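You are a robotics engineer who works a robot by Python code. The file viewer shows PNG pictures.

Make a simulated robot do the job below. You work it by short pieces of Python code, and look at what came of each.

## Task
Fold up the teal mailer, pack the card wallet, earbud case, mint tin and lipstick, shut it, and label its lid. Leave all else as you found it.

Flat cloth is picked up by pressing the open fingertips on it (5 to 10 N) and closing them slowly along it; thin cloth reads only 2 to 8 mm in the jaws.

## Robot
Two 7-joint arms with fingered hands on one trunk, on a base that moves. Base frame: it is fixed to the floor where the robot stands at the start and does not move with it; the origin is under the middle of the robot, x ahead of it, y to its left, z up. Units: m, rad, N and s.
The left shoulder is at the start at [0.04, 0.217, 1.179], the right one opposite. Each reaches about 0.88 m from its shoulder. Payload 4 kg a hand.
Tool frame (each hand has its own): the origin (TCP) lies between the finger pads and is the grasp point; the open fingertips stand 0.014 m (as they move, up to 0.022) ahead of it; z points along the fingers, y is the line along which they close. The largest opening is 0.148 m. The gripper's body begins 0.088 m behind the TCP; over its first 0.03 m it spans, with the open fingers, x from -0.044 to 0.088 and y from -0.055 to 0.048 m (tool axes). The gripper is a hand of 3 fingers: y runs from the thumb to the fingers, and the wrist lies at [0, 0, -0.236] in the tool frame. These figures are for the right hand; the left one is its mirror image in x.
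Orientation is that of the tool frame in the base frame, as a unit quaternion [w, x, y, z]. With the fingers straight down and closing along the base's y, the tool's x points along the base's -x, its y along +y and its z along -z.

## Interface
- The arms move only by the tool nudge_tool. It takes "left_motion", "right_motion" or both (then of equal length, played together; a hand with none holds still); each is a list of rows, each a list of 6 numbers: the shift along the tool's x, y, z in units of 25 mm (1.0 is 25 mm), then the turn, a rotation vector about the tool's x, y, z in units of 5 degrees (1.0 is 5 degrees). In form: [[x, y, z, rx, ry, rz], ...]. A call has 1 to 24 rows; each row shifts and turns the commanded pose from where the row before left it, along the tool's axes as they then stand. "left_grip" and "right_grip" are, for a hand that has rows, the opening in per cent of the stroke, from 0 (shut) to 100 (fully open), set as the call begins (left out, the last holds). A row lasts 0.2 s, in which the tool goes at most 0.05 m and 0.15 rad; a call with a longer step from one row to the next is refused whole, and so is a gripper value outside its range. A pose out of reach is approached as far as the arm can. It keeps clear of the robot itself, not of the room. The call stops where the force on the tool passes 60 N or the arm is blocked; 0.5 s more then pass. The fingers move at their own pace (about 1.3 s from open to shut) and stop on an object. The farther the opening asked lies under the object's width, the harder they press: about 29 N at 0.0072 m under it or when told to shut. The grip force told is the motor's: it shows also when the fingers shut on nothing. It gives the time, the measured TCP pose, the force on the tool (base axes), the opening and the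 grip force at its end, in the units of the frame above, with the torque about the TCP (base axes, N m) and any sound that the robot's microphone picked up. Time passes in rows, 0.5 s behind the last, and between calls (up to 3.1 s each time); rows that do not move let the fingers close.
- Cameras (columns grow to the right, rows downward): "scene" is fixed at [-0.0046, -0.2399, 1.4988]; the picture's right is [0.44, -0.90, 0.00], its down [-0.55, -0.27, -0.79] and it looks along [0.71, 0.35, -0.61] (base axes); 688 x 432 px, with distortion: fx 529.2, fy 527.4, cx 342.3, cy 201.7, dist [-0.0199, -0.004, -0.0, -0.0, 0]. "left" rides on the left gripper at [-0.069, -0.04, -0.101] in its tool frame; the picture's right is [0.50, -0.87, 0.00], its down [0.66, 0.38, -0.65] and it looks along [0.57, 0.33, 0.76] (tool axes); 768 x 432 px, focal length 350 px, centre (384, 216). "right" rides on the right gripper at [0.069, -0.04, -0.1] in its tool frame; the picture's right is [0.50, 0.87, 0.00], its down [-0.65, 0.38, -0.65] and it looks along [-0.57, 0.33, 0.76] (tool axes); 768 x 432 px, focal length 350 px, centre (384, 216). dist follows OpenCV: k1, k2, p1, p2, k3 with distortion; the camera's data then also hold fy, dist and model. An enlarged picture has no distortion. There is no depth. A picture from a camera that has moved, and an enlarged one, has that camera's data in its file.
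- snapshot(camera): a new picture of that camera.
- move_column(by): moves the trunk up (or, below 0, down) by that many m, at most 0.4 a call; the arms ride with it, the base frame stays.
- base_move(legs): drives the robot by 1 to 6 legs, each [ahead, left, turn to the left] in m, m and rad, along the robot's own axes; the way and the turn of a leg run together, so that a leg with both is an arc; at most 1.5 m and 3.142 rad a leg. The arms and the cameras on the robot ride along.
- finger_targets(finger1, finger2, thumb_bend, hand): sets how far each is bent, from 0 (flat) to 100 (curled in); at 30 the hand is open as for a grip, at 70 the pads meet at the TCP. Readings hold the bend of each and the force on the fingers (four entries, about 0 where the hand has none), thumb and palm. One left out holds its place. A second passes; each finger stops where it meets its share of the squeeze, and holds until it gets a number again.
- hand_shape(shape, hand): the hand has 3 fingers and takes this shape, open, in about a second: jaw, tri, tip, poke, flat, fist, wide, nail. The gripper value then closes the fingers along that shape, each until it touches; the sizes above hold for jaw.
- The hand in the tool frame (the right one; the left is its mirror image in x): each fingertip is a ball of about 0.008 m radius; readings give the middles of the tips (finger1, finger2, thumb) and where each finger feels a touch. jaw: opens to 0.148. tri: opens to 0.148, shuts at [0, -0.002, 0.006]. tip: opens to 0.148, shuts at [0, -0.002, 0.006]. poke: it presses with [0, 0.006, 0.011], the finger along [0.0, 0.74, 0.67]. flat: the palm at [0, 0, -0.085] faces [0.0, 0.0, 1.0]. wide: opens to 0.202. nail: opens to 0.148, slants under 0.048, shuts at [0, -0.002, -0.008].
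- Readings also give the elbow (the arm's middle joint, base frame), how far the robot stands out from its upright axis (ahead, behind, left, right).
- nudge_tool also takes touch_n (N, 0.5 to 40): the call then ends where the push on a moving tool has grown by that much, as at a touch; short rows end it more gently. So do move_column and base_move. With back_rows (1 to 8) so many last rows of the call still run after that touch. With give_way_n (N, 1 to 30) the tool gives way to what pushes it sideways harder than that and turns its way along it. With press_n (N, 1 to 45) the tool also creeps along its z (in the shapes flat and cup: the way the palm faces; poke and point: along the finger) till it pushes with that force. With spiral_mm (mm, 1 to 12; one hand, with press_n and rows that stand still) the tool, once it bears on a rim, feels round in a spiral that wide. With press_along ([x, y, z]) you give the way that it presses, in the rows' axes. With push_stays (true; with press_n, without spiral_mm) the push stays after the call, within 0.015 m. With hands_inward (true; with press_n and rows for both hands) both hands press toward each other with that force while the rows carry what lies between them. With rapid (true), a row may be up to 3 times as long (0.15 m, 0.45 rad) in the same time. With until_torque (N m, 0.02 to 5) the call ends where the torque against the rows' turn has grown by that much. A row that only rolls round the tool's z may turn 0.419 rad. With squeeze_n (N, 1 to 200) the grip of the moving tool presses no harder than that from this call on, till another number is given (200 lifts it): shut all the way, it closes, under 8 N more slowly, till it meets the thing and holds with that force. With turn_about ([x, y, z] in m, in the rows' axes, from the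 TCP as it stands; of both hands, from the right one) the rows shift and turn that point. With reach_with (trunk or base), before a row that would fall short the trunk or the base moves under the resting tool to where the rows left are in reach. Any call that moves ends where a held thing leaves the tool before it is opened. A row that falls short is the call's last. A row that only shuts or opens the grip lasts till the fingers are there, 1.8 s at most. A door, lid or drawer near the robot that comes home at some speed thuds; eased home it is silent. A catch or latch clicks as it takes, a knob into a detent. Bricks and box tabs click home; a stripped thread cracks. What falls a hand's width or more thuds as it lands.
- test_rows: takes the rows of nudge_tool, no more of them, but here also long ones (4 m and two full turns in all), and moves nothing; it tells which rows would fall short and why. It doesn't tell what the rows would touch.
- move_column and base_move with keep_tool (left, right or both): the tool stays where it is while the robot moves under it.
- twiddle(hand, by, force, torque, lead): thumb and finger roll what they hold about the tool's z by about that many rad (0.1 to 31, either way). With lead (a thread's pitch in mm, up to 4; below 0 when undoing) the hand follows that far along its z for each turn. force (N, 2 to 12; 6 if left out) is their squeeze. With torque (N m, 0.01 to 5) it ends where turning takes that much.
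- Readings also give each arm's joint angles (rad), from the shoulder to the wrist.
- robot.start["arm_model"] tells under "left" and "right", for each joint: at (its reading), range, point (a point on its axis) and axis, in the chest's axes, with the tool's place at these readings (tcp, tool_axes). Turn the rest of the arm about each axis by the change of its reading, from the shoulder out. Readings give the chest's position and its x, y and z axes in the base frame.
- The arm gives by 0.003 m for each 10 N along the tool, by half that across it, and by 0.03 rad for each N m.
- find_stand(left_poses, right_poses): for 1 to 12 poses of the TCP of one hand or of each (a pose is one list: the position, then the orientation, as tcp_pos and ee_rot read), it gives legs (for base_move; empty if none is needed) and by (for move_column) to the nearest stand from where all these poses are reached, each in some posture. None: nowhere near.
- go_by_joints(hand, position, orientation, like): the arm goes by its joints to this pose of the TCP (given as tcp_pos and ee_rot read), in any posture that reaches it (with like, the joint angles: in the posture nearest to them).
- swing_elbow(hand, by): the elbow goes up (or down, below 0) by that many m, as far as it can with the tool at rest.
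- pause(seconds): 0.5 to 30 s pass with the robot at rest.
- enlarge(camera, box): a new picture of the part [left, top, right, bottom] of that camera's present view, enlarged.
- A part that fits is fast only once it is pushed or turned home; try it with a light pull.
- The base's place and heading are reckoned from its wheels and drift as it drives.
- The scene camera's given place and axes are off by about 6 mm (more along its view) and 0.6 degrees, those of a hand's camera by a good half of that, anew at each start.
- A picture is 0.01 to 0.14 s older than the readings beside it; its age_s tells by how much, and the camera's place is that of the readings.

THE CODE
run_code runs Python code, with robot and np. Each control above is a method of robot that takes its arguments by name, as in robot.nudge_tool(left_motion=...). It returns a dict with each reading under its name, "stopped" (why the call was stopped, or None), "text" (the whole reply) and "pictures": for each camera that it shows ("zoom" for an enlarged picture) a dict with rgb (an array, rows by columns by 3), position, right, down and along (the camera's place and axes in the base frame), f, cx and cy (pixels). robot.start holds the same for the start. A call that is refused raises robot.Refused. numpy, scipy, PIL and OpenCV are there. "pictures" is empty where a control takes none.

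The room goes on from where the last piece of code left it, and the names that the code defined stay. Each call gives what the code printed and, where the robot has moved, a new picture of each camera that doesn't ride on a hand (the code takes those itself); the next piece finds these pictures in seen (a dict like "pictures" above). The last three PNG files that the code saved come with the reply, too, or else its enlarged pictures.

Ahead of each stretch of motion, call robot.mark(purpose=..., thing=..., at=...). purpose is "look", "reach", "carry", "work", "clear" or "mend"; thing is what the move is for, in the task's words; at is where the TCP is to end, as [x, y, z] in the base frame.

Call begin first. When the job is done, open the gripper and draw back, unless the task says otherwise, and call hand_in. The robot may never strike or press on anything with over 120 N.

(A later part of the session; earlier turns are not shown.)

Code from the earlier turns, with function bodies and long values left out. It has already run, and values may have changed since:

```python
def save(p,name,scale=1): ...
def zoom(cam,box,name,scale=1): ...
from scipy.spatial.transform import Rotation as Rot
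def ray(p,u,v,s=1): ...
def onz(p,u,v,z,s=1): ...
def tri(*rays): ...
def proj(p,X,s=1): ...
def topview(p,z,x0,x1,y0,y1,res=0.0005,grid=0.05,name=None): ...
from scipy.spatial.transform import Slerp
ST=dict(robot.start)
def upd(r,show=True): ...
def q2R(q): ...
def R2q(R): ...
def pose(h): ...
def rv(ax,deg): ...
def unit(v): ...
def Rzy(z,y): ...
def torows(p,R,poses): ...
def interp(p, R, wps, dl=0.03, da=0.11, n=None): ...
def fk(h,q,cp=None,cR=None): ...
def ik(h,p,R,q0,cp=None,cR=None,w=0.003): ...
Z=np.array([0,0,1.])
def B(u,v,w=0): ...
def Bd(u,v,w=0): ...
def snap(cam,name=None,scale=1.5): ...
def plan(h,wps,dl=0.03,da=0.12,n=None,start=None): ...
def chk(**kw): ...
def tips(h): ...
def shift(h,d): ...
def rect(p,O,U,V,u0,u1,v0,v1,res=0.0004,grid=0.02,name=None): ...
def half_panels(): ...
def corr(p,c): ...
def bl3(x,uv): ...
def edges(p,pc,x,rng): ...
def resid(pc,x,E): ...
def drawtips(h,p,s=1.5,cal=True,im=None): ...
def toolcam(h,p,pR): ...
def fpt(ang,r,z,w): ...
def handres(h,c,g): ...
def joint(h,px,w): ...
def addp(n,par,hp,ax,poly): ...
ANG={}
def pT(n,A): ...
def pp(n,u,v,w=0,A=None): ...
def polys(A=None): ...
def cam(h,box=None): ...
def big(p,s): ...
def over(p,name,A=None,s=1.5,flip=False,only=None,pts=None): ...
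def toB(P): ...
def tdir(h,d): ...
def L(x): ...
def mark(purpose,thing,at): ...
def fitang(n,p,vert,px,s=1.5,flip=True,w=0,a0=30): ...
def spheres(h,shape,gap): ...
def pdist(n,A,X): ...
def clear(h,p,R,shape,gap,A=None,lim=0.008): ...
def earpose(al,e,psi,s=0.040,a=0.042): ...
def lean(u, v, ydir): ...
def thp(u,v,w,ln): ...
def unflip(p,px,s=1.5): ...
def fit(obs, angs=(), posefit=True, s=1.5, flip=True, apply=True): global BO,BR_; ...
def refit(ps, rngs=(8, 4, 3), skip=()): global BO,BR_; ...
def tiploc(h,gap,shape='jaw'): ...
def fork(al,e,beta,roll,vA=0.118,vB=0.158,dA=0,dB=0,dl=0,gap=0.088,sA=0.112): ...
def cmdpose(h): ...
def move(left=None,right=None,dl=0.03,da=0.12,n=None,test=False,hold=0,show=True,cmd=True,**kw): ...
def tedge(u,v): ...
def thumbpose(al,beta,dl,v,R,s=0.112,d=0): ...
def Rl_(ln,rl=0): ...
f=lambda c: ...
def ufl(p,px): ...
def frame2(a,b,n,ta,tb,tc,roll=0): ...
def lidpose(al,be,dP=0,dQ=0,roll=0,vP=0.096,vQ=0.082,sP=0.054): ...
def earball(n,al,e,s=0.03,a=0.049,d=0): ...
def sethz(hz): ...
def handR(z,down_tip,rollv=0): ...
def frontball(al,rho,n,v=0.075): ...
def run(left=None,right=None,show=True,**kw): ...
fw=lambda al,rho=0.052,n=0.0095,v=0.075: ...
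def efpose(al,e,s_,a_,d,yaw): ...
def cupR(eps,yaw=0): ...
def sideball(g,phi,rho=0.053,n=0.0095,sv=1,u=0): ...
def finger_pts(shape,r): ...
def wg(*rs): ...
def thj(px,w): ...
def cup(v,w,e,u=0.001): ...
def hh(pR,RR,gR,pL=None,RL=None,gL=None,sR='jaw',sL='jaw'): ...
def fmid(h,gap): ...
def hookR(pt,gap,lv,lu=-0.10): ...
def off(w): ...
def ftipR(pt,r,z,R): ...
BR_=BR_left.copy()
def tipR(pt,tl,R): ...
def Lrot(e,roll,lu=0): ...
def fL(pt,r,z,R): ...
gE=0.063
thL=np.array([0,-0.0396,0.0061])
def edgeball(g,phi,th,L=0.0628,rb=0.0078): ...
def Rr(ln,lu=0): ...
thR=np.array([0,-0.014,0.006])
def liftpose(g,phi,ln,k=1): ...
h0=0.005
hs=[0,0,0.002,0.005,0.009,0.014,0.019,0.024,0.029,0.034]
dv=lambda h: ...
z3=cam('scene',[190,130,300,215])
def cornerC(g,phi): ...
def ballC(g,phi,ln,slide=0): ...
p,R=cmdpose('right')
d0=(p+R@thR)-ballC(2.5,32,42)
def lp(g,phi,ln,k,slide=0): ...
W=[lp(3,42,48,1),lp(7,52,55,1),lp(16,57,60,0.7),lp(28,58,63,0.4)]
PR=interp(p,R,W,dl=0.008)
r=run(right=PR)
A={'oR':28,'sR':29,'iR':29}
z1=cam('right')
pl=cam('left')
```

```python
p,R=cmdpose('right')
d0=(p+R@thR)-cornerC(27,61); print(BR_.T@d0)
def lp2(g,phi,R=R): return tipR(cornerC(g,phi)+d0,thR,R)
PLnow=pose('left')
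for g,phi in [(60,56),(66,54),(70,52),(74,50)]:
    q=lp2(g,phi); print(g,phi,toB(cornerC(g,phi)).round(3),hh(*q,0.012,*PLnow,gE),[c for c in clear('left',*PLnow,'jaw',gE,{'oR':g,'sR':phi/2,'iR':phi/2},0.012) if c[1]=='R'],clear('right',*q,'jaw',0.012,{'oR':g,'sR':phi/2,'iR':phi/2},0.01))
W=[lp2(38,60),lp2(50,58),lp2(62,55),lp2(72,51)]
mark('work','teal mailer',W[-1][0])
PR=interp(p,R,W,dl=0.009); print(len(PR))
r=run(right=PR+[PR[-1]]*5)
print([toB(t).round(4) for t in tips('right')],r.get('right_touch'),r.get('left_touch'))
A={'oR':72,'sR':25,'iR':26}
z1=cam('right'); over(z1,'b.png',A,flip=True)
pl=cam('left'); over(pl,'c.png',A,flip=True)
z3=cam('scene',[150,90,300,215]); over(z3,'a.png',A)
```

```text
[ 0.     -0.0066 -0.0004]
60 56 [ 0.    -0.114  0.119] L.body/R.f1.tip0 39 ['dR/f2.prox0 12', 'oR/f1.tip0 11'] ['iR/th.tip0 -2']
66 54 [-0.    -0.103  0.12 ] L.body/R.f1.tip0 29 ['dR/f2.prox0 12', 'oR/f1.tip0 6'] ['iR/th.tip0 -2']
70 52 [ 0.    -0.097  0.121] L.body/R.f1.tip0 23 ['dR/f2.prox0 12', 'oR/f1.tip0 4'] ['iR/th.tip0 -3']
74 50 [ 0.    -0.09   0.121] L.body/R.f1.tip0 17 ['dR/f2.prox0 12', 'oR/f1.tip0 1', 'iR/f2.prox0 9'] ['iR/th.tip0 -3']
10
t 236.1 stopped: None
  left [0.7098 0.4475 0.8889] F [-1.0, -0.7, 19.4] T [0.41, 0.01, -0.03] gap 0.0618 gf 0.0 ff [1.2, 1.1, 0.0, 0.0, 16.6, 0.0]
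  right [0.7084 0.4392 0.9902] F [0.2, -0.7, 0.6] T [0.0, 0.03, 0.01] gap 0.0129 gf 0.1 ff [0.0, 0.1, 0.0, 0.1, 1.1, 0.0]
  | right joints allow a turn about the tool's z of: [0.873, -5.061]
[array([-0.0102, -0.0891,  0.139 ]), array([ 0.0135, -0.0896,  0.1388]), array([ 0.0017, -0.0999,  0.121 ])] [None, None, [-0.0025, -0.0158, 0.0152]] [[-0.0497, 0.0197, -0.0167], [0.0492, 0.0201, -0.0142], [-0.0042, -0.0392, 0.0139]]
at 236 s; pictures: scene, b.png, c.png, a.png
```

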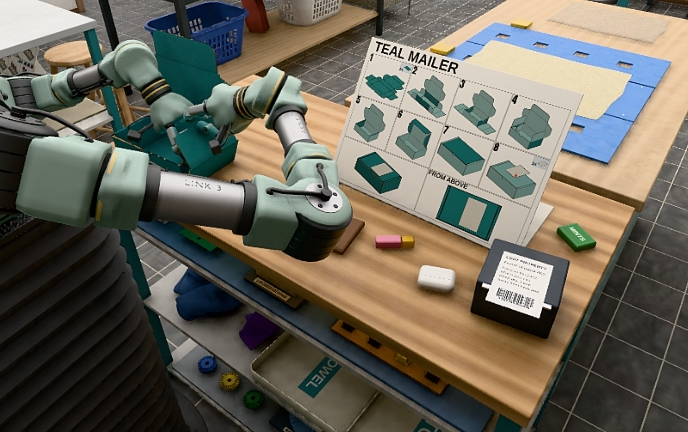

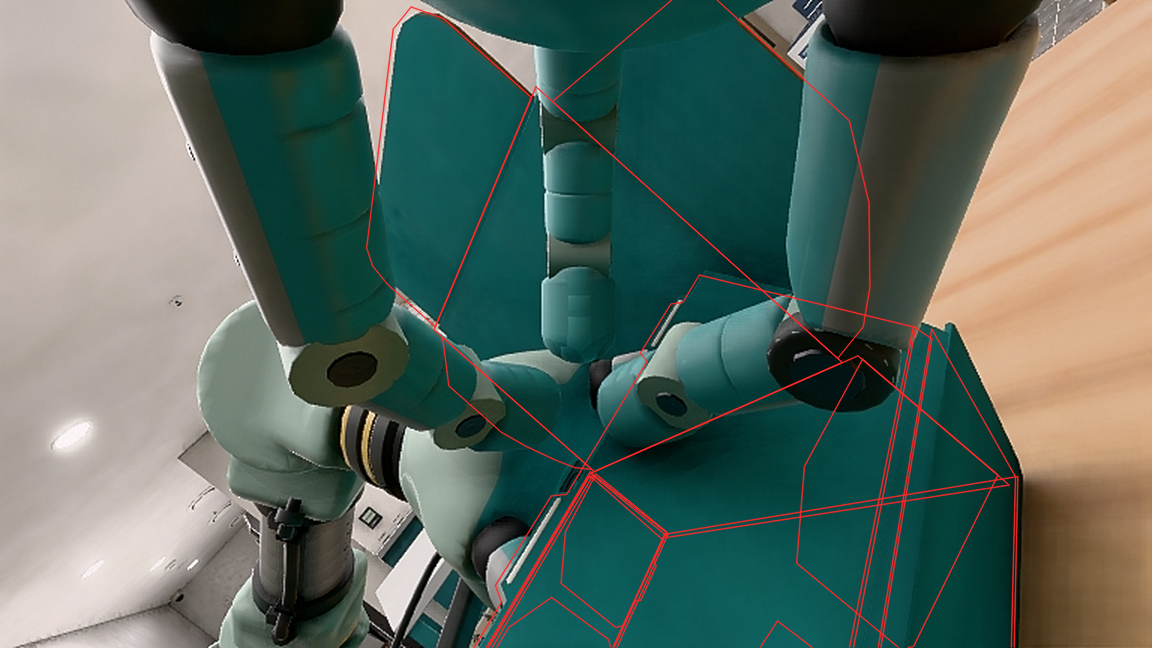

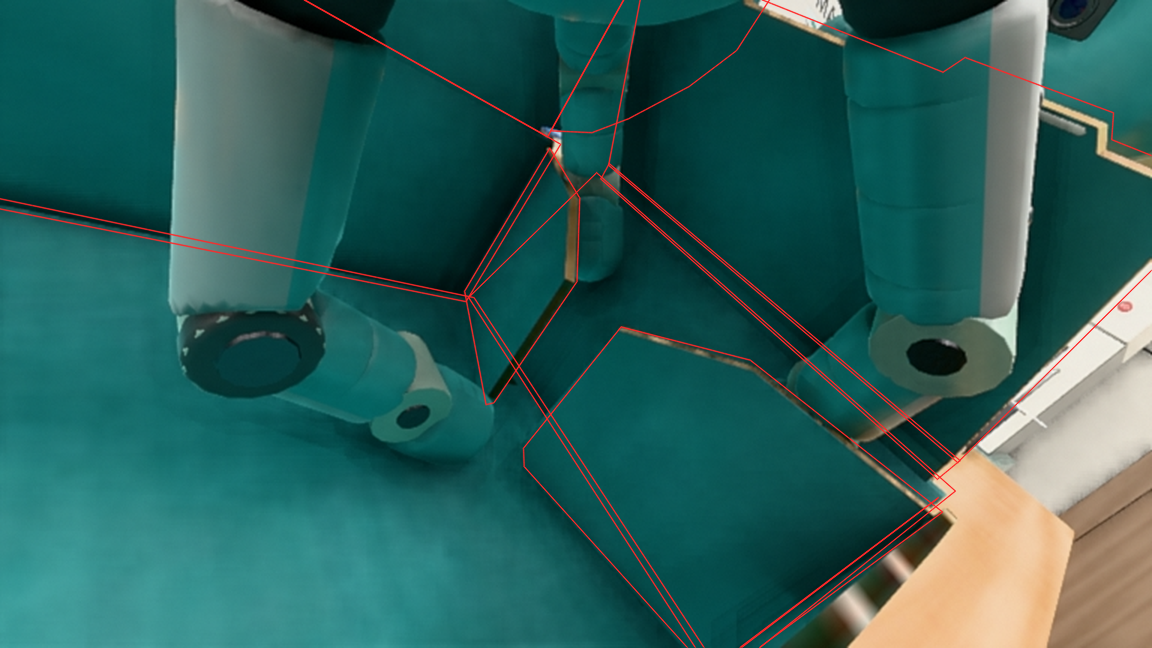

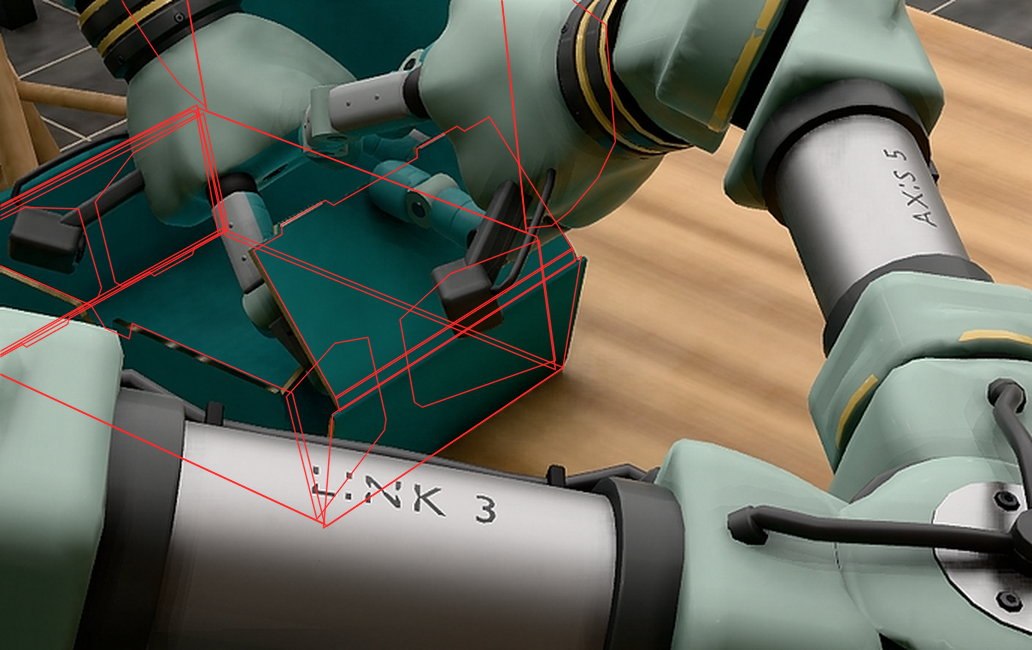

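```python
p,R=cmdpose('right')
W=[lp2(60,48),lp2(48,42),lp2(37,36),(lp2(28,31)[0]+Bd(0,-0.004,-0.002),R),tipR(B(0,-0.235,0.066),thR,Rr(52))]
for w in W: print(toB(w[0]+w[1]@thR).round(4))
mark('clear','teal mailer',W[-1][0])
r=run(right=interp(p,R,W,dl=0.016))
print([toB(t).round(4) for t in tips('right')],r.get('right_touch'),r.get('left_touch'))
A={'oR':33,'sR':12,'iR':12}
z1=cam('right'); over(z1,'b.png',A,flip=True)
pl=cam('left'); over(pl,'c.png',A,flip=True)
z3=cam('scene',[150,90,300,215]); over(z3,'a.png',A)
```

```text
[ 0.     -0.129   0.1216]
[ 0.     -0.1612  0.1157]
[ 0.     -0.1894  0.1025]
[ 0.     -0.2137  0.0844]
[-0.    -0.235  0.066]
t 238.7 stopped: None
  left [0.7098 0.4475 0.8889] F [-2.0, 0.0, 18.7] T [0.45, 0.01, 0.0] gap 0.0623 gf 0.2 ff [1.0, 1.0, 0.1, 0.0, 17.2, 0.0]
  right [0.6904 0.3074 0.9347] F [0.3, 0.7, -0.7] T [-0.03, -0.01, -0.03] gap 0.0109 gf 0.1 ff [0.1, 0.1, 0.1, 0.0, 0.1, 0.0]
  | right joints allow a turn about the tool's z of: [1.222, -4.712]
[array([-0.0102, -0.2216,  0.0817]), array([ 0.0135, -0.2222,  0.0817]), array([ 0.0012, -0.2348,  0.0655])] None [[-0.0498, 0.019, -0.0168], [0.05, 0.0207, -0.0143], [-0.0044, -0.0393, 0.0135]]
at 239 s; pictures: scene, b.png, c.png, a.png
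```

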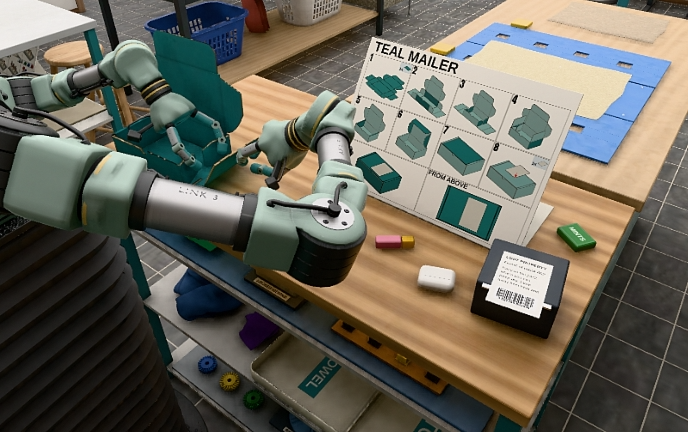

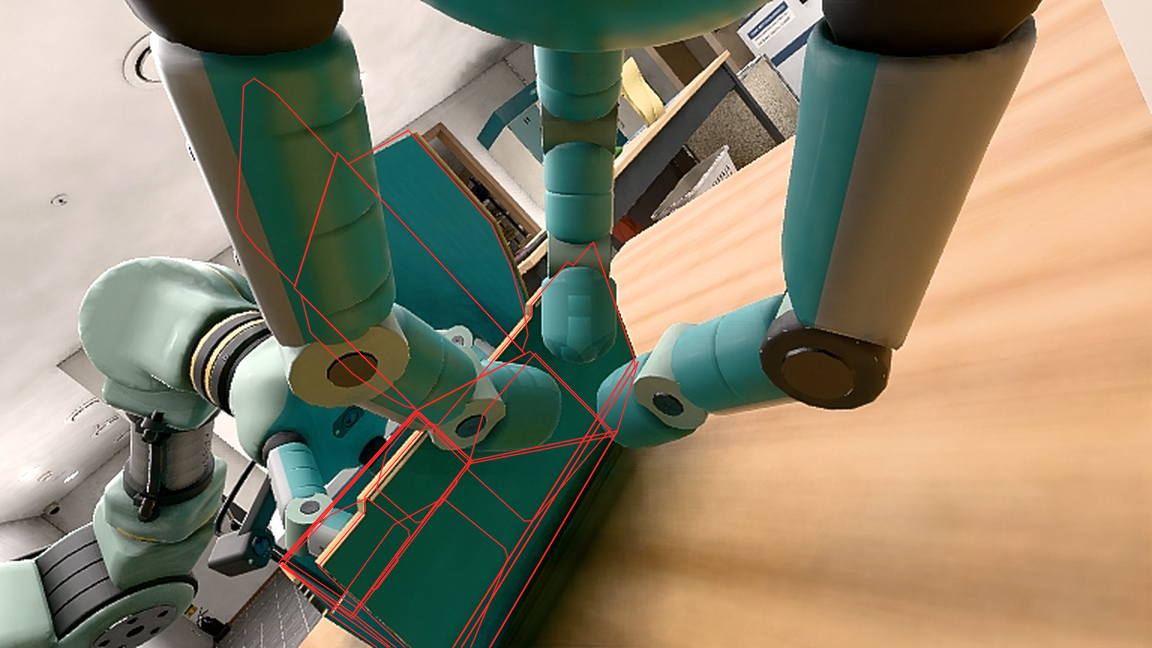

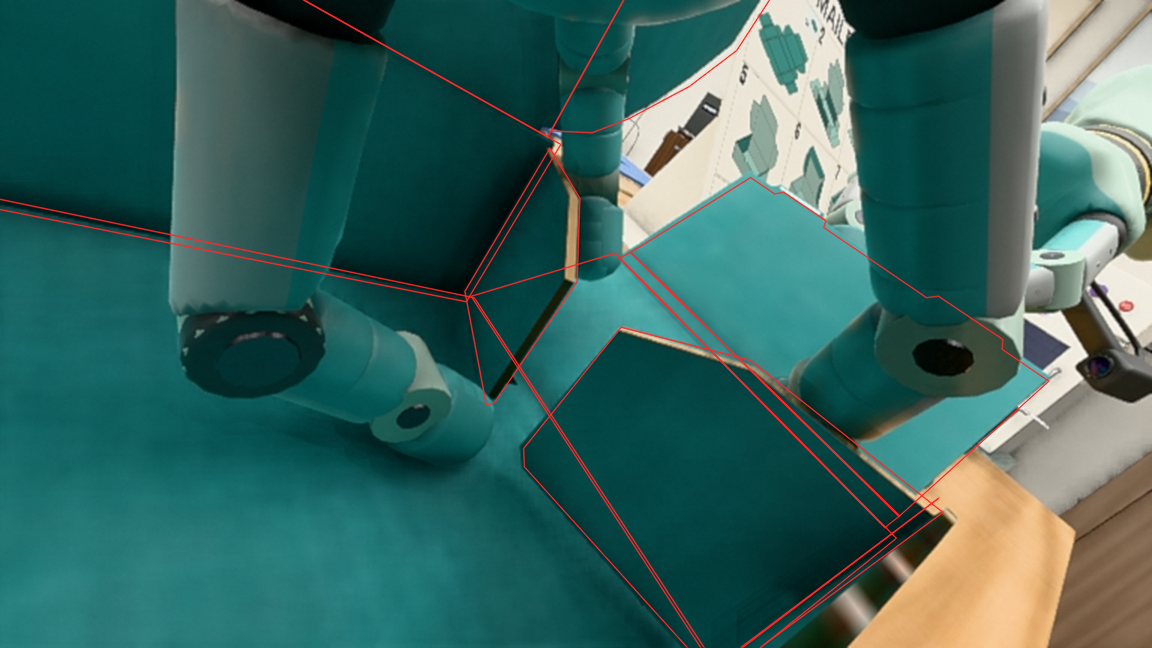

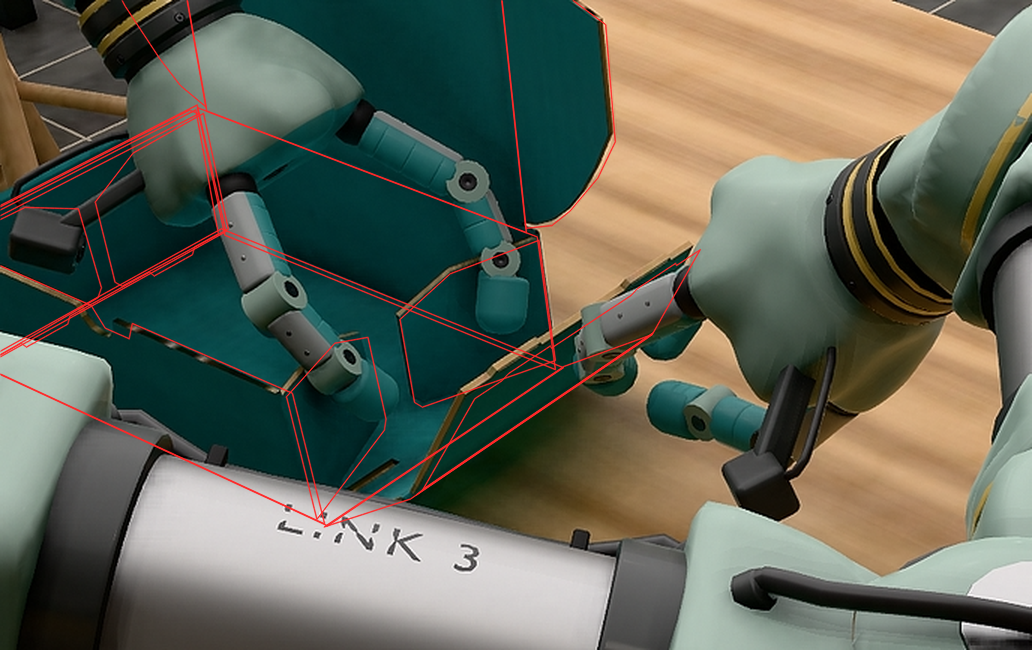

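```python
ANG.update({'oR':34,'sR':12.5,'iR':12.5})
pL,RL=cmdpose('left'); th0=pL+RL@thL; print(toB(th0))
Rl3=lean(-0.06,np.tan(np.radians(26)),(0,-1,0))
Rs=Slerp([0,1],Rot.from_matrix([RL,lean(-0.01,np.tan(np.radians(26)),(0,-1,0))]))
PL=[tipR(th0-Bd(0,0.002*s,0),thL,Rs(s).as_matrix()) for s in (0.34,0.67,1.0,1.0)]
b0=toB(th0)
W=[tipR(B(0,b0[1]-0.002,0.055),thL,Rs(1).as_matrix()),tipR(B(-0.002,-0.01,0.058),thL,Rl3),tipR(B(-0.002,0.032,0.035),thL,Rl3),tipR(B(-0.002,0.034,0.013),thL,Rl3)]
PL+=interp(*PL[-1],W,dl=0.018)
for q in PL[3:]: print(toB(q[0]).round(3),clear('left',*q,'jaw',gE,{'efR':87,'ebR':87},0.006))
g4=0.060
def rollpose(g,phi,rho,n,ln,gap=g4,lu=0):
    R=Rr(ln,lu); return (sideball(g,phi,rho,n,-1,0)-R@fmid('right',gap),R)
preR=rollpose(34,25,0.047,0.018,46)
print(clear('right',*preR,'jaw',g4,None,0.012))
pR,RR=cmdpose('right')
PR=interp(pR,RR,[preR],n=6); PR=[(pR,RR)]*(len(PL)-6)+PR
mark('reach','teal mailer',PL[-1][0])
r=run(left=PL,right=PR,right_grip=40.5)
assert not r['stopped']
r=upd(robot.nudge_tool(left_motion=[[0]*6]*3,press_n=16,press_along=tdir('left',-Z),push_stays=True))
print([toB(t).round(4) for t in tips('left')],[toB(t).round(4) for t in tips('right')])
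ANG.update({'efR':87,'ebR':87})
z1=cam('right'); over(z1,'b.png',flip=True)
pl=cam('left'); over(pl,'c.png',flip=True)
z3=cam('scene',[150,90,300,215]); over(z3,'a.png')
```

```text
[ 0.0003 -0.0629 -0.0038]
[ 0.    -0.098  0.019] ['floor/th.tip -7', 'efR/f1.mid -8', 'ebR/f2.mid -8', 'dR/f2.prox0 6', 'oR/f1.tip0 4', 'table/th.tip0 -8']
[-0.    -0.098  0.036] ['floor/th.tip0 5', 'efR/f1.mid0 -4', 'ebR/f2.mid0 -4']
[-0.    -0.098  0.052] ['efR/f1.tip 2', 'ebR/f2.tip 2']
[-0.    -0.098  0.069] []
[-0.001 -0.09   0.078] []
[-0.002 -0.073  0.079] []
[-0.003 -0.056  0.08 ] []
[-0.003 -0.04   0.079] []
[-0.003 -0.026  0.071] []
[-0.003 -0.011  0.063] []
[-0.003 -0.     0.052] []
[-0.003  0.001  0.036] ['floor/th.tip0 5']
['iR/f2.tip0 8']
t 242.9 stopped: None
  left [0.7206 0.538  0.8887] F [-0.8, -0.5, 0.3] T [-0.01, -0.01, 0.02] gap 0.063 gf 0.0 ff [0.1, 0.0, 0.0, 0.1, 0.1, 0.0]
  right [0.6904 0.3154 0.9145] F [0.0, -0.1, 0.4] T [0.0, -0.04, -0.02] gap 0.058 gf 0.1 ff [0.1, 0.0, 0.1, 0.0, 0.0, 0.0]
  | left joints allow a turn about the tool's z of: [5.411, -1.222]
  | right joints allow a turn about the tool's z of: [1.222, -4.712]
t 244.2 stopped: None
  left [0.7208 0.5405 0.8814] F [-0.4, 5.3, 16.5] T [0.58, 0.03, -0.02] gap 0.0617 gf 0.1 ff [0.0, 0.0, 0.1, 0.1, 16.4, 0.0]
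  right [0.6909 0.3189 0.9163] F [0.0, -0.6, 0.9] T [0.0, -0.02, -0.02] gap 0.058 gf 0.0 ff [0.0, 0.0, 0.0, 0.1, 0.0, 0.0]
  | left joints allow a turn about the tool's z of: [5.411, -1.222]
[array([-0.0347, -0.0167,  0.0279]), array([ 0.0335, -0.0163,  0.0323]), array([0.0005, 0.0324, 0.0083])] [array([-0.0325, -0.2016,  0.0706]), array([ 0.0332, -0.2024,  0.0709]), array([-0.0017, -0.2411,  0.0308])]
at 244 s; pictures: scene, b.png, c.png, a.png
```

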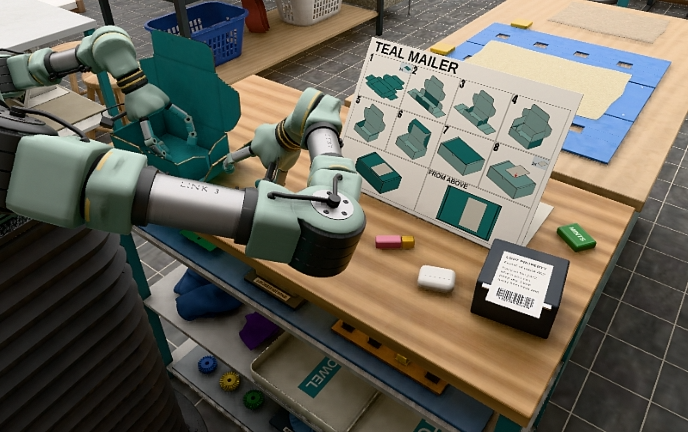

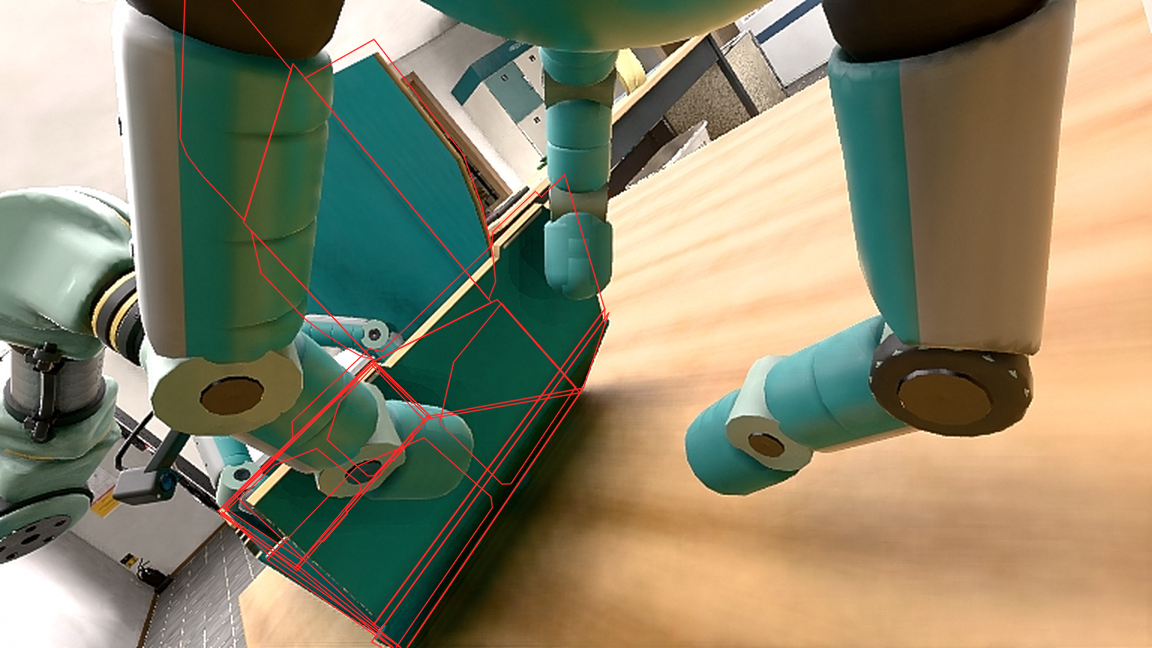

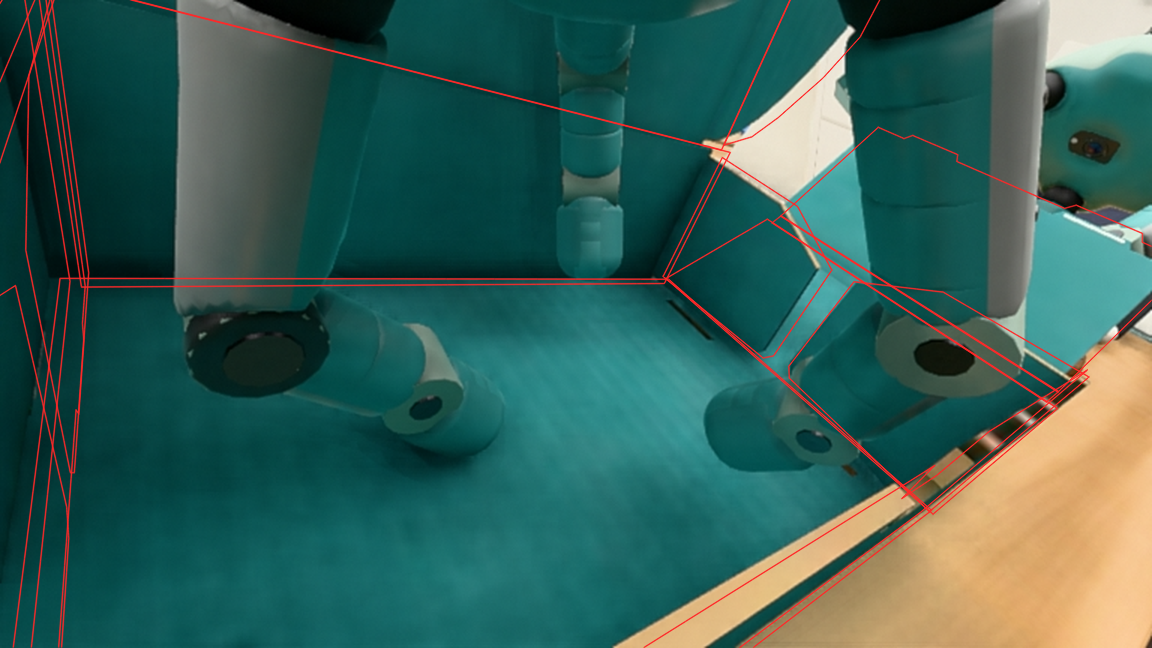

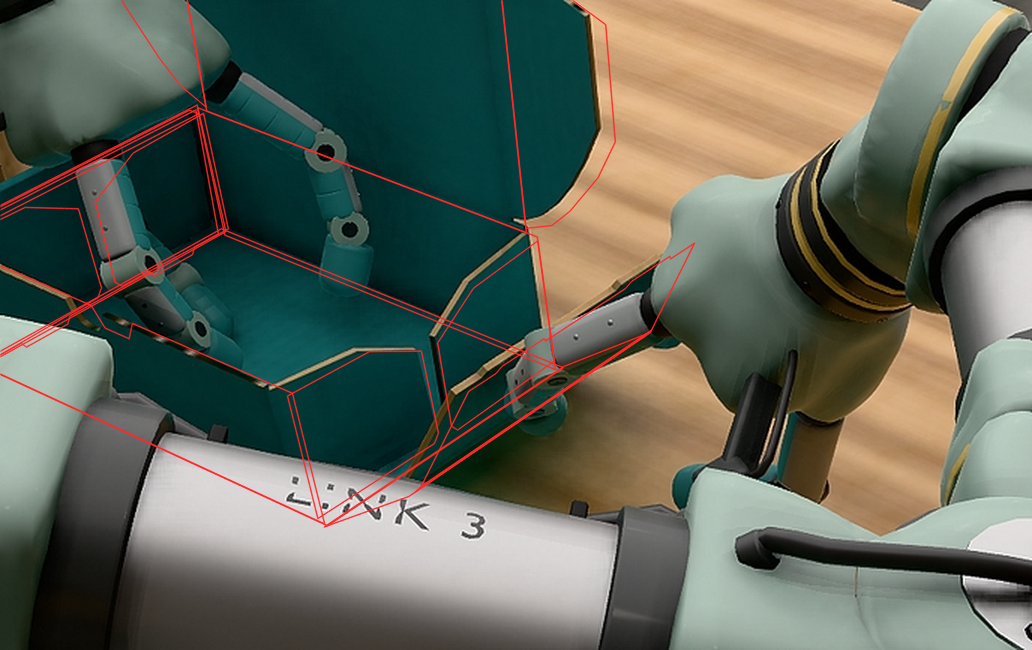

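```python
obs=[(pl,'back',(132,-101,0),(713,152)),(pl,'ebR',(114,-165,0),(818,269)),(pl,'floor',(49.5,-99.3),(672,301)),(pl,'floor',(21.5,-99.3),(709,338)),(pl,'floor',(67.5,97),(50,277)),
(z3,'front',(-130,-101,-1.5),ufl(z3,(268,388))),(z3,'back',(132,-101,0),ufl(z3,(527,232))),(z3,'iR',(-62,-236.5,-1.5),ufl(z3,(450,390))),(z3,'ebR',(114,-165,-1.5),ufl(z3,(432,335))),(z3,'efR',(-114,-165,-1.5),ufl(z3,(415,350))),
(z1,'iR',(-62,-236.5,-1.5),(249,502)),(z1,'iR',(22,-236.5,-1.5),(495,258))]
fit(obs,('front','back','oR','sR','ebR','efR'))
PLnow=pose('left')
spec=[(36,26,0.047,0.0095,46),(50,32,0.047,0.0095,42),(66,38,0.047,0.0095,38),(82,44,0.046,0.0095,34),(90,58,0.045,0.0095,30),(90,78,0.043,0.0095,26),(90,98,0.041,0.0095,21),(90,116,0.042,0.0095,17),(90,132,0.044,0.0095,14),(90,143,0.046,0.0095,11)]
for g,phi,rho,n,ln in spec:
    q=rollpose(g,phi,rho,n,ln); T=[toB(q[0]+q[1]@t).round(3) for t in tiploc('right',g4)]
    print(g,phi,T[0][1:],T[2][1:],hh(*q,g4,*PLnow,gE),clear('right',*q,'jaw',g4,{'oR':g,'sR':phi/2,'iR':phi/2},0.008))
```

```text
shift [2.7 9.2] yaw -0.13 {'front': np.float64(86.0), 'back': np.float64(89.2), 'oR': np.float64(28.7), 'sR': np.float64(20.8), 'ebR': np.float64(84.6), 'efR': np.float64(79.8)} res [-1.  5. -1.  2.  2.  1. -5. -1. -0.  3.  1.  1. -4. -3.  5.  2. -1.  2.  2. -2. -0.  1.  5. -3.] BO [0.7232 0.5457 0.8545] hd -7.88
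36 26 [-0.195  0.079] [-0.234  0.038] L.f2.tip0/R.f2.tip0 159 ['iR/f2.tip0 -0']
50 32 [-0.168  0.1  ] [-0.21   0.062] L.f2.mid/R.f2.tip0 138 ['iR/f2.tip0 -0']
66 38 [-0.132  0.113] [-0.177  0.078] L.f2.prox0/R.f2.tip0 105 ['iR/f1.tip0 -0']
82 44 [-0.095  0.113] [-0.142  0.081] L.f2.prox0/R.f2.tip0 69 ['iR/f1.tip0 -0']
90 58 [-0.071  0.102] [-0.12   0.073] L.f2.prox0/R.f2.tip0 43 ['oR/th.tip0 7', 'sR/th.tip0 7', 'iR/f2.tip0 -0']
90 78 [-0.063  0.087] [-0.114  0.062] L.f2.mid/R.f2.tip0 33 ['efR/th.tip0 6', 'oR/th.tip0 -2', 'sR/th.tip0 -1', 'iR/f1.tip0 0']
90 98 [-0.06   0.072] [-0.113  0.052] L.f2.mid/R.f2.tip0 27 ['efR/th.tip0 -0', 'ebR/th.tip0 -1', 'oR/th.tip0 -2', 'sR/th.tip 5', 'iR/f2.tip0 0']
90 116 [-0.06   0.058] [-0.114  0.041] L.f2.tip/R.f2.tip0 23 ['lid/f2.prox0 8', 'efR/th.tip0 -1', 'ebR/th.tip0 -2', 'oR/th.tip0 -2', 'iR/f2.tip0 0']
90 132 [-0.062  0.044] [-0.117  0.031] L.f2.tip0/R.f2.tip0 22 ['lid/f2.prox0 7', 'efR/th.tip0 -1', 'ebR/th.tip0 0', 'oR/th.tip0 2', 'iR/f2.tip0 0']
90 143 [-0.066  0.035] [-0.122  0.024] L.f2.tip0/R.f2.tip0 24 ['lid/f2.prox0 7', 'efR/th.tip0 1', 'ebR/th.tip0 4', 'oR/th.tip0 6', 'iR/f2.tip0 0']
at 244 s; pictures: none, as the robot has not moved
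```

```python
ANG.update({'oR':34,'sR':12.5,'iR':12.5})
spec=[(36,26,0.047,0.0095,46),(50,34,0.047,0.0095,42),(66,42,0.047,0.0095,38),(80,50,0.046,0.0095,34),(89,62,0.043,0.0095,30),(90,80,0.039,0.0095,26),(90,98,0.038,0.0095,21)]
W=[rollpose(*s_) for s_ in spec]
mark('work','teal mailer',W[-1][0])
r=move(right=W,dl=0.012,da=0.08)
print([toB(t).round(4) for t in tips('right')],r.get('right_touch'),r.get('left_touch'))
A={'oR':90,'sR':49,'iR':49,'efR':90,'ebR':90}
z1=cam('right'); over(z1,'b.png',A,flip=True)
pl=cam('left'); over(pl,'c.png',A,flip=True)
z3=cam('scene',[150,90,300,215]); over(z3,'a.png',A)
```

```text
t 248.0 stopped: None
  left [0.7195 0.5382 0.8825] F [-1.6, -0.1, 14.9] T [0.43, 0.06, 0.03] gap 0.0624 gf 0.0 ff [0.0, 0.0, 0.1, 0.0, 14.8, 0.0]
  right [0.7116 0.4635 0.9256] F [-1.2, -1.1, 1.9] T [0.04, 0.04, 0.03] gap 0.0593 gf 0.1 ff [1.6, 0.6, 0.0, 0.0, 0.4, 0.0]
  | right joints allow a turn about the tool's z of: [1.047, -5.585]
[array([-0.0327, -0.0628,  0.0715]), array([ 0.0321, -0.0626,  0.0725]), array([-0.0003, -0.1165,  0.0517])] [[0.0348, 0.0145, 0.0152], [-0.0363, 0.0168, 0.0147], None] [None, None, [-0.0047, -0.0399, 0.0141]]
at 248 s; pictures: scene, b.png, c.png, a.png
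```

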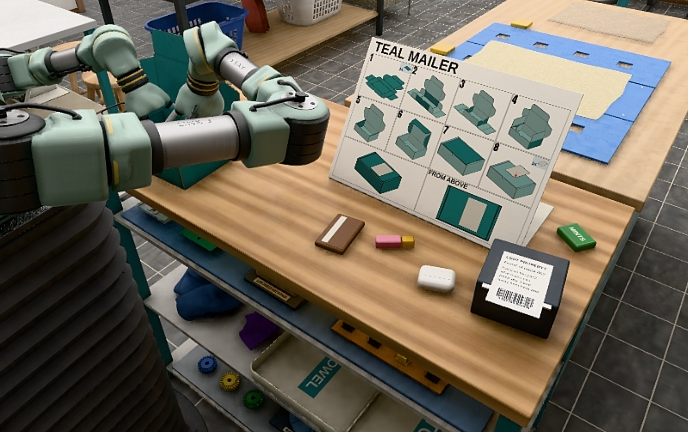

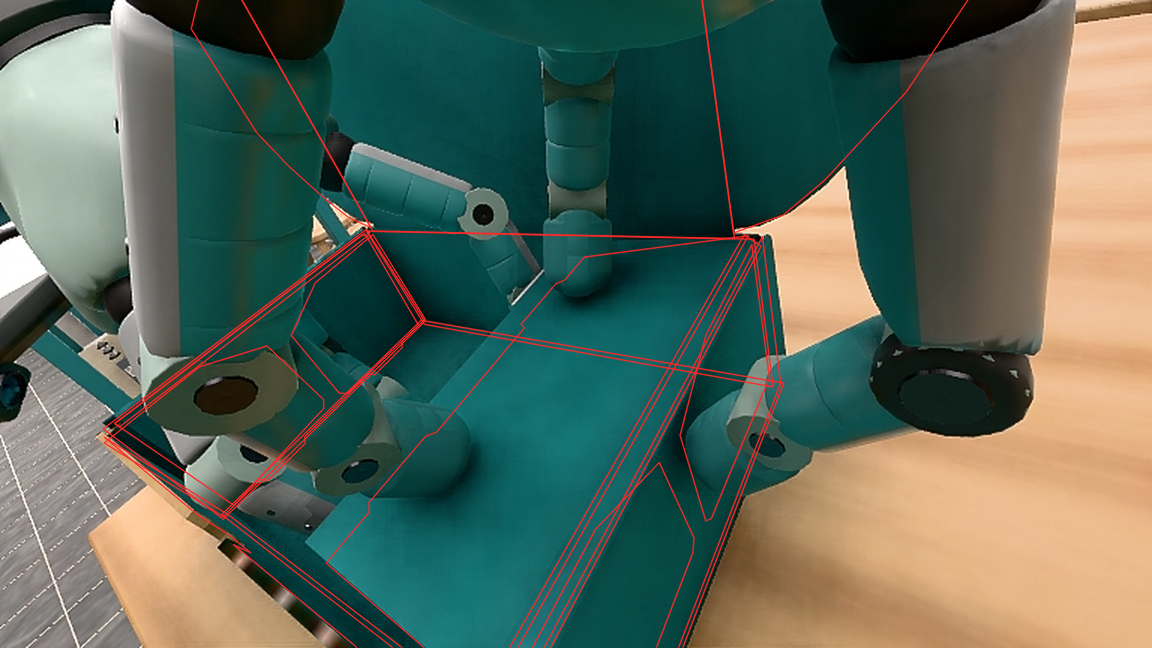

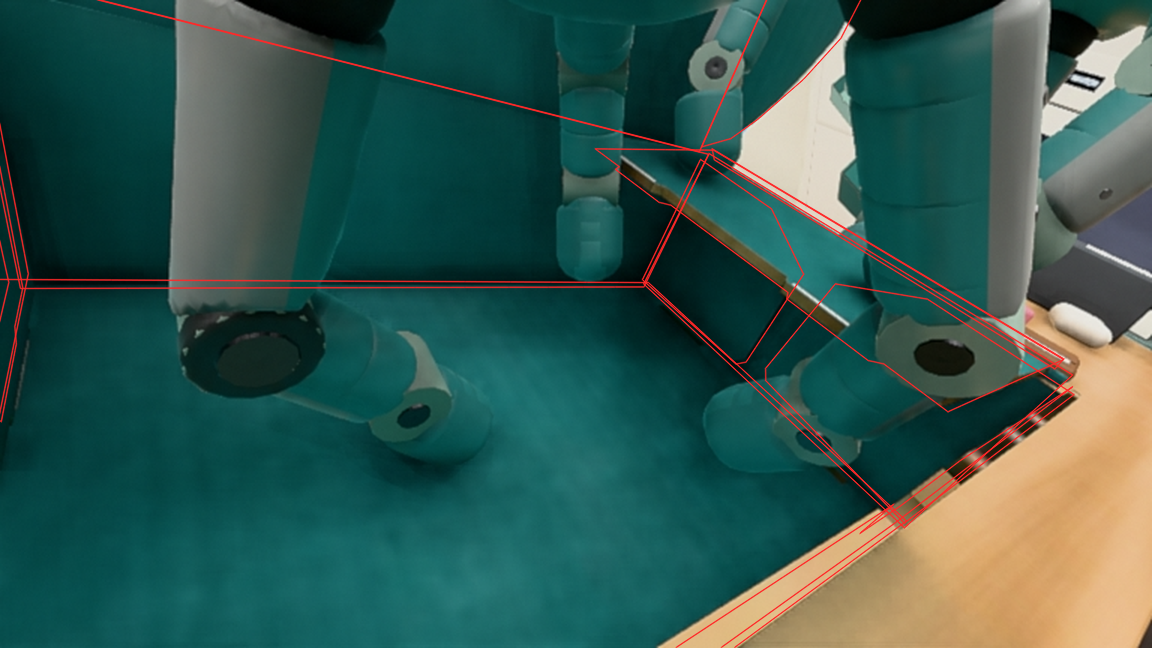

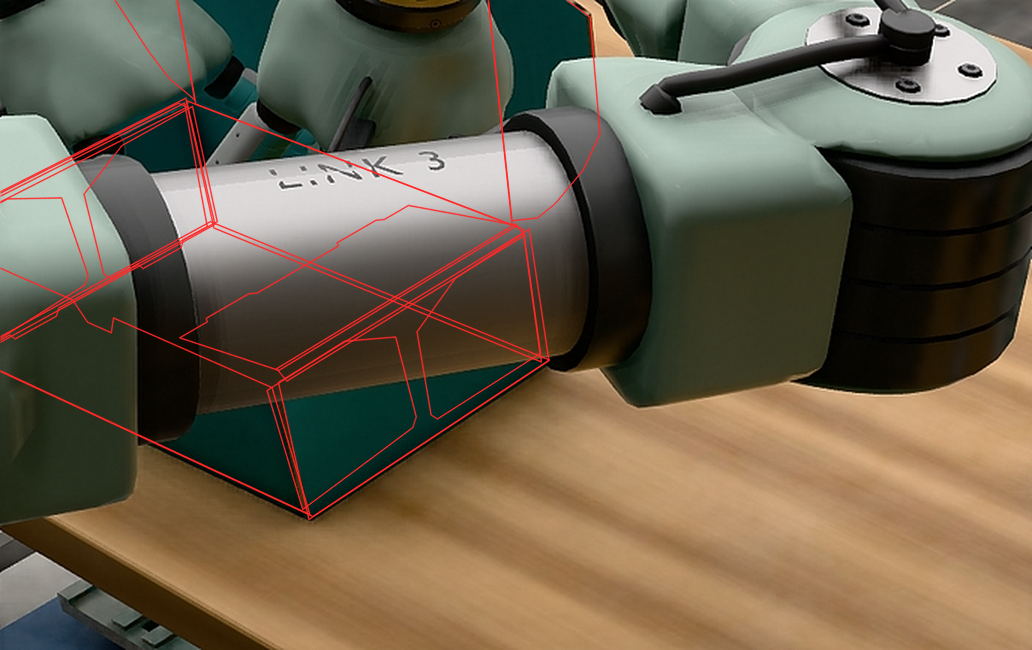

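```python
def thpose(v,w,ln,gap): 
    R=Rr(ln); return tipR(B(0,v,w),tiploc('right',gap)[2],R)
W=[thpose(-0.1172,0.042,17,g4),thpose(-0.1172,0.032,13,g4),thpose(-0.1172,0.024,10,g4)]
print([[toB(w[0]+w[1]@t).round(3)[1:] for t in tiploc('right',g4)[1:]] for w in W])
mark('work','teal mailer',thpose(-0.1165,0.019,3,0.017)[0])
r=move(right=W,dl=0.007,da=0.05)
print([toB(t).round(4) for t in tips('right')],r.get('right_touch'))
assert not r['stopped'] and max(r['right_finger forces'])<8
pL,RL=cmdpose('left'); pm=pose('left')[0]
upL=(pm+Bd(0,0.004,0.016),RL)
r=move(left=[upL],right=[thpose(-0.1168,0.020,6,0.037)],n=3,right_grip=25,squeeze_n=30)
print([toB(t).round(4) for t in tips('right')],r.get('right_touch'))
A={'oR':90,'sR':80,'iR':78,'efR':90,'ebR':90}
z1=cam('right'); over(z1,'b.png',A,flip=True)
pl=cam('left'); over(pl,'c.png',A,flip=True)
```

```text
[[array([-0.063,  0.059]), array([-0.117,  0.042])], [array([-0.062,  0.045]), array([-0.117,  0.032])], [array([-0.061,  0.034]), array([-0.117,  0.024])]]
t 249.7 stopped: None
  left [0.721  0.5395 0.8824] F [-1.3, -1.0, 17.3] T [0.5, 0.02, 0.07] gap 0.0619 gf 0.1 ff [0.1, 0.0, 0.0, 0.1, 16.7, 0.1]
  right [0.7107 0.4671 0.8903] F [0.3, 0.9, 2.6] T [0.03, 0.04, 0.0] gap 0.0603 gf 0.1 ff [1.4, 0.8, 0.0, 0.0, 0.2, 0.0]
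  | right joints allow a turn about the tool's z of: [1.047, -5.585]
[array([-0.0354, -0.0588,  0.0332]), array([ 0.0298, -0.0594,  0.0328]), array([-0.0012, -0.116 ,  0.0251])] [[0.0364, 0.0161, 0.0158], [-0.035, 0.0147, 0.0169], [-0.0006, -0.0311, 0.0071]]
t 251.8 stopped: None
  left [0.7209 0.5439 0.8987] F [-0.4, -0.2, 0.4] T [-0.03, -0.01, -0.01] gap 0.0625 gf 0.1 ff [0.0, 0.0, 0.0, 0.0, 0.0, 0.0]
  right [0.7098 0.4559 0.8839] F [-0.2, 0.8, 0.4] T [0.02, -0.03, -0.01] gap 0.037 gf 1.4 ff [1.2, 0.5, 0.0, 0.0, 1.0, 0.0]
  | left joints allow a turn about the tool's z of: [5.411, -1.222]
  | right joints allow a turn about the tool's z of: [1.047, -5.585]
[array([-0.0165, -0.0806,  0.027 ]), array([ 0.015 , -0.0796,  0.0261]), array([-0.0011, -0.1173,  0.0213])] [[0.0147, 0.0043, 0.0102], [-0.0162, 0.0037, 0.0064], [0.0009, -0.021, 0.0058]]
at 252 s; pictures: scene, b.png, c.png
```

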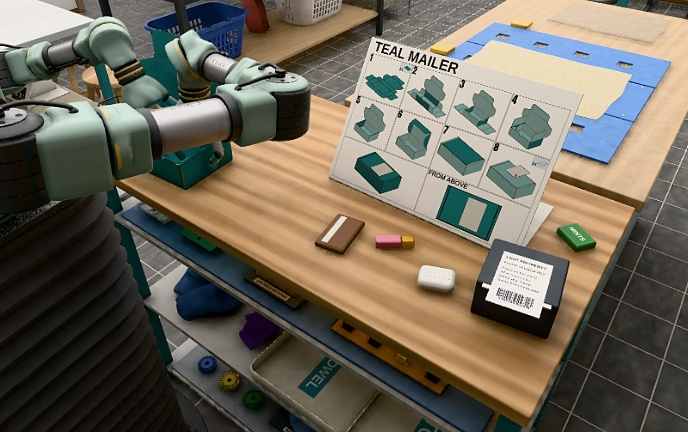

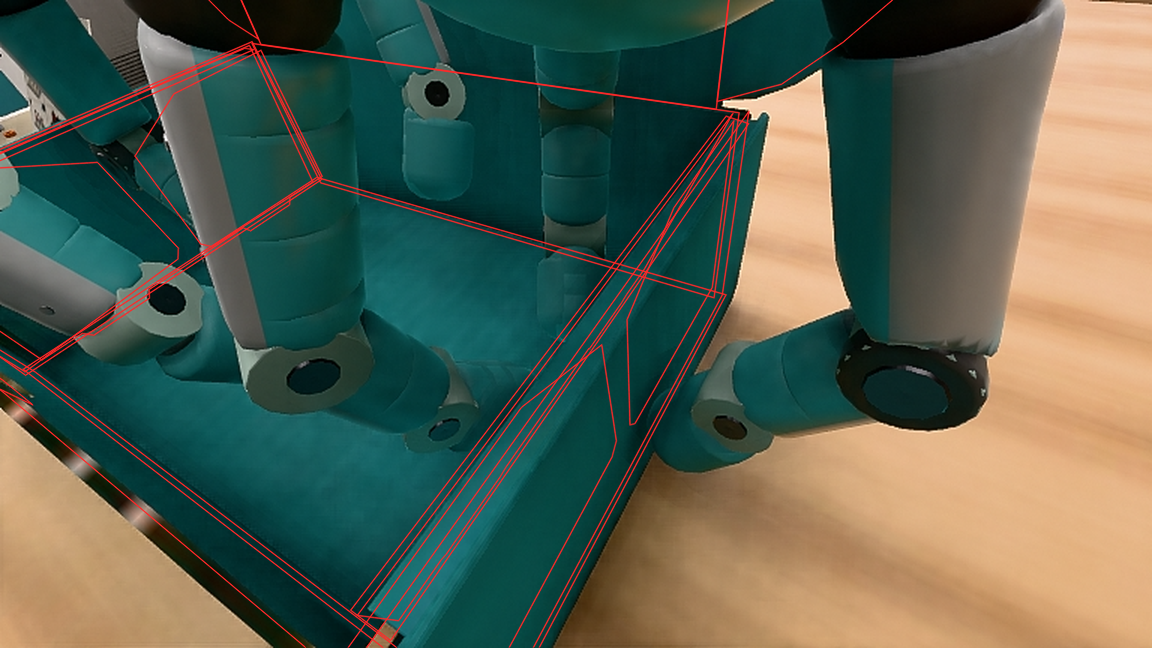

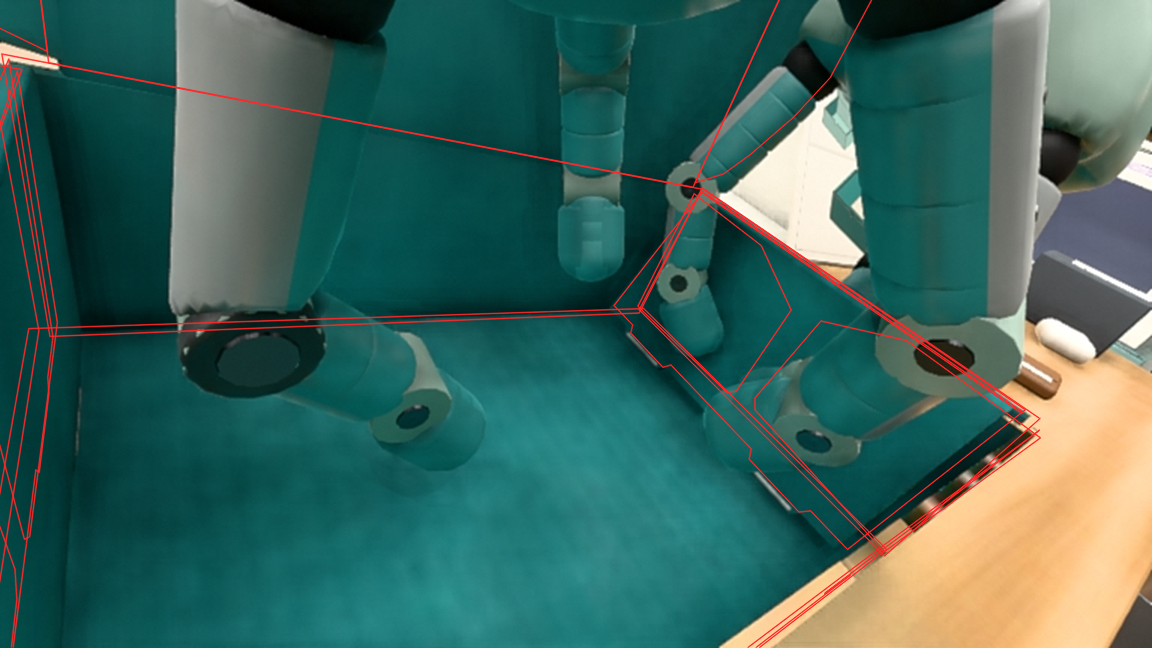

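```python
tg=thpose(-0.1165,0.020,2,0.017)
mark('work','teal mailer',tg[0])
r=move(right=[tg],n=2,hold=3,right_grip=0)
print([toB(t).round(4) for t in tips('right')],r.get('right_touch'))
A={'oR':90,'sR':90,'iR':90,'efR':90,'ebR':90}
z1=cam('right'); over(z1,'b.png',A,flip=True)
pl=cam('left',[200,30,420,260]); over(pl,'c.png',A,flip=True,only=['floor'])
```

```text
t 253.5 stopped: None
  left [0.7214 0.5439 0.8986] F [-1.0, 0.3, -0.4] T [-0.01, -0.02, 0.02] gap 0.0625 gf 0.0 ff [0.0, 0.0, 0.0, 0.1, 0.1, 0.0]
  right [0.7099 0.4468 0.8806] F [-0.1, 0.5, 0.6] T [-0.01, 0.0, -0.02] gap 0.0245 gf 28.7 ff [0.0, 0.1, 0.1, 0.0, 20.8, 0.0]
  | right joints allow a turn about the tool's z of: [0.873, -5.585]
[array([-0.0041, -0.0957,  0.0265]), array([ 0.0064, -0.0962,  0.0257]), array([ 0.0002, -0.116 ,  0.0231])] [None, None, [-0.0001, -0.011, 0.0026]]
at 254 s; pictures: scene, b.png, c.png
```

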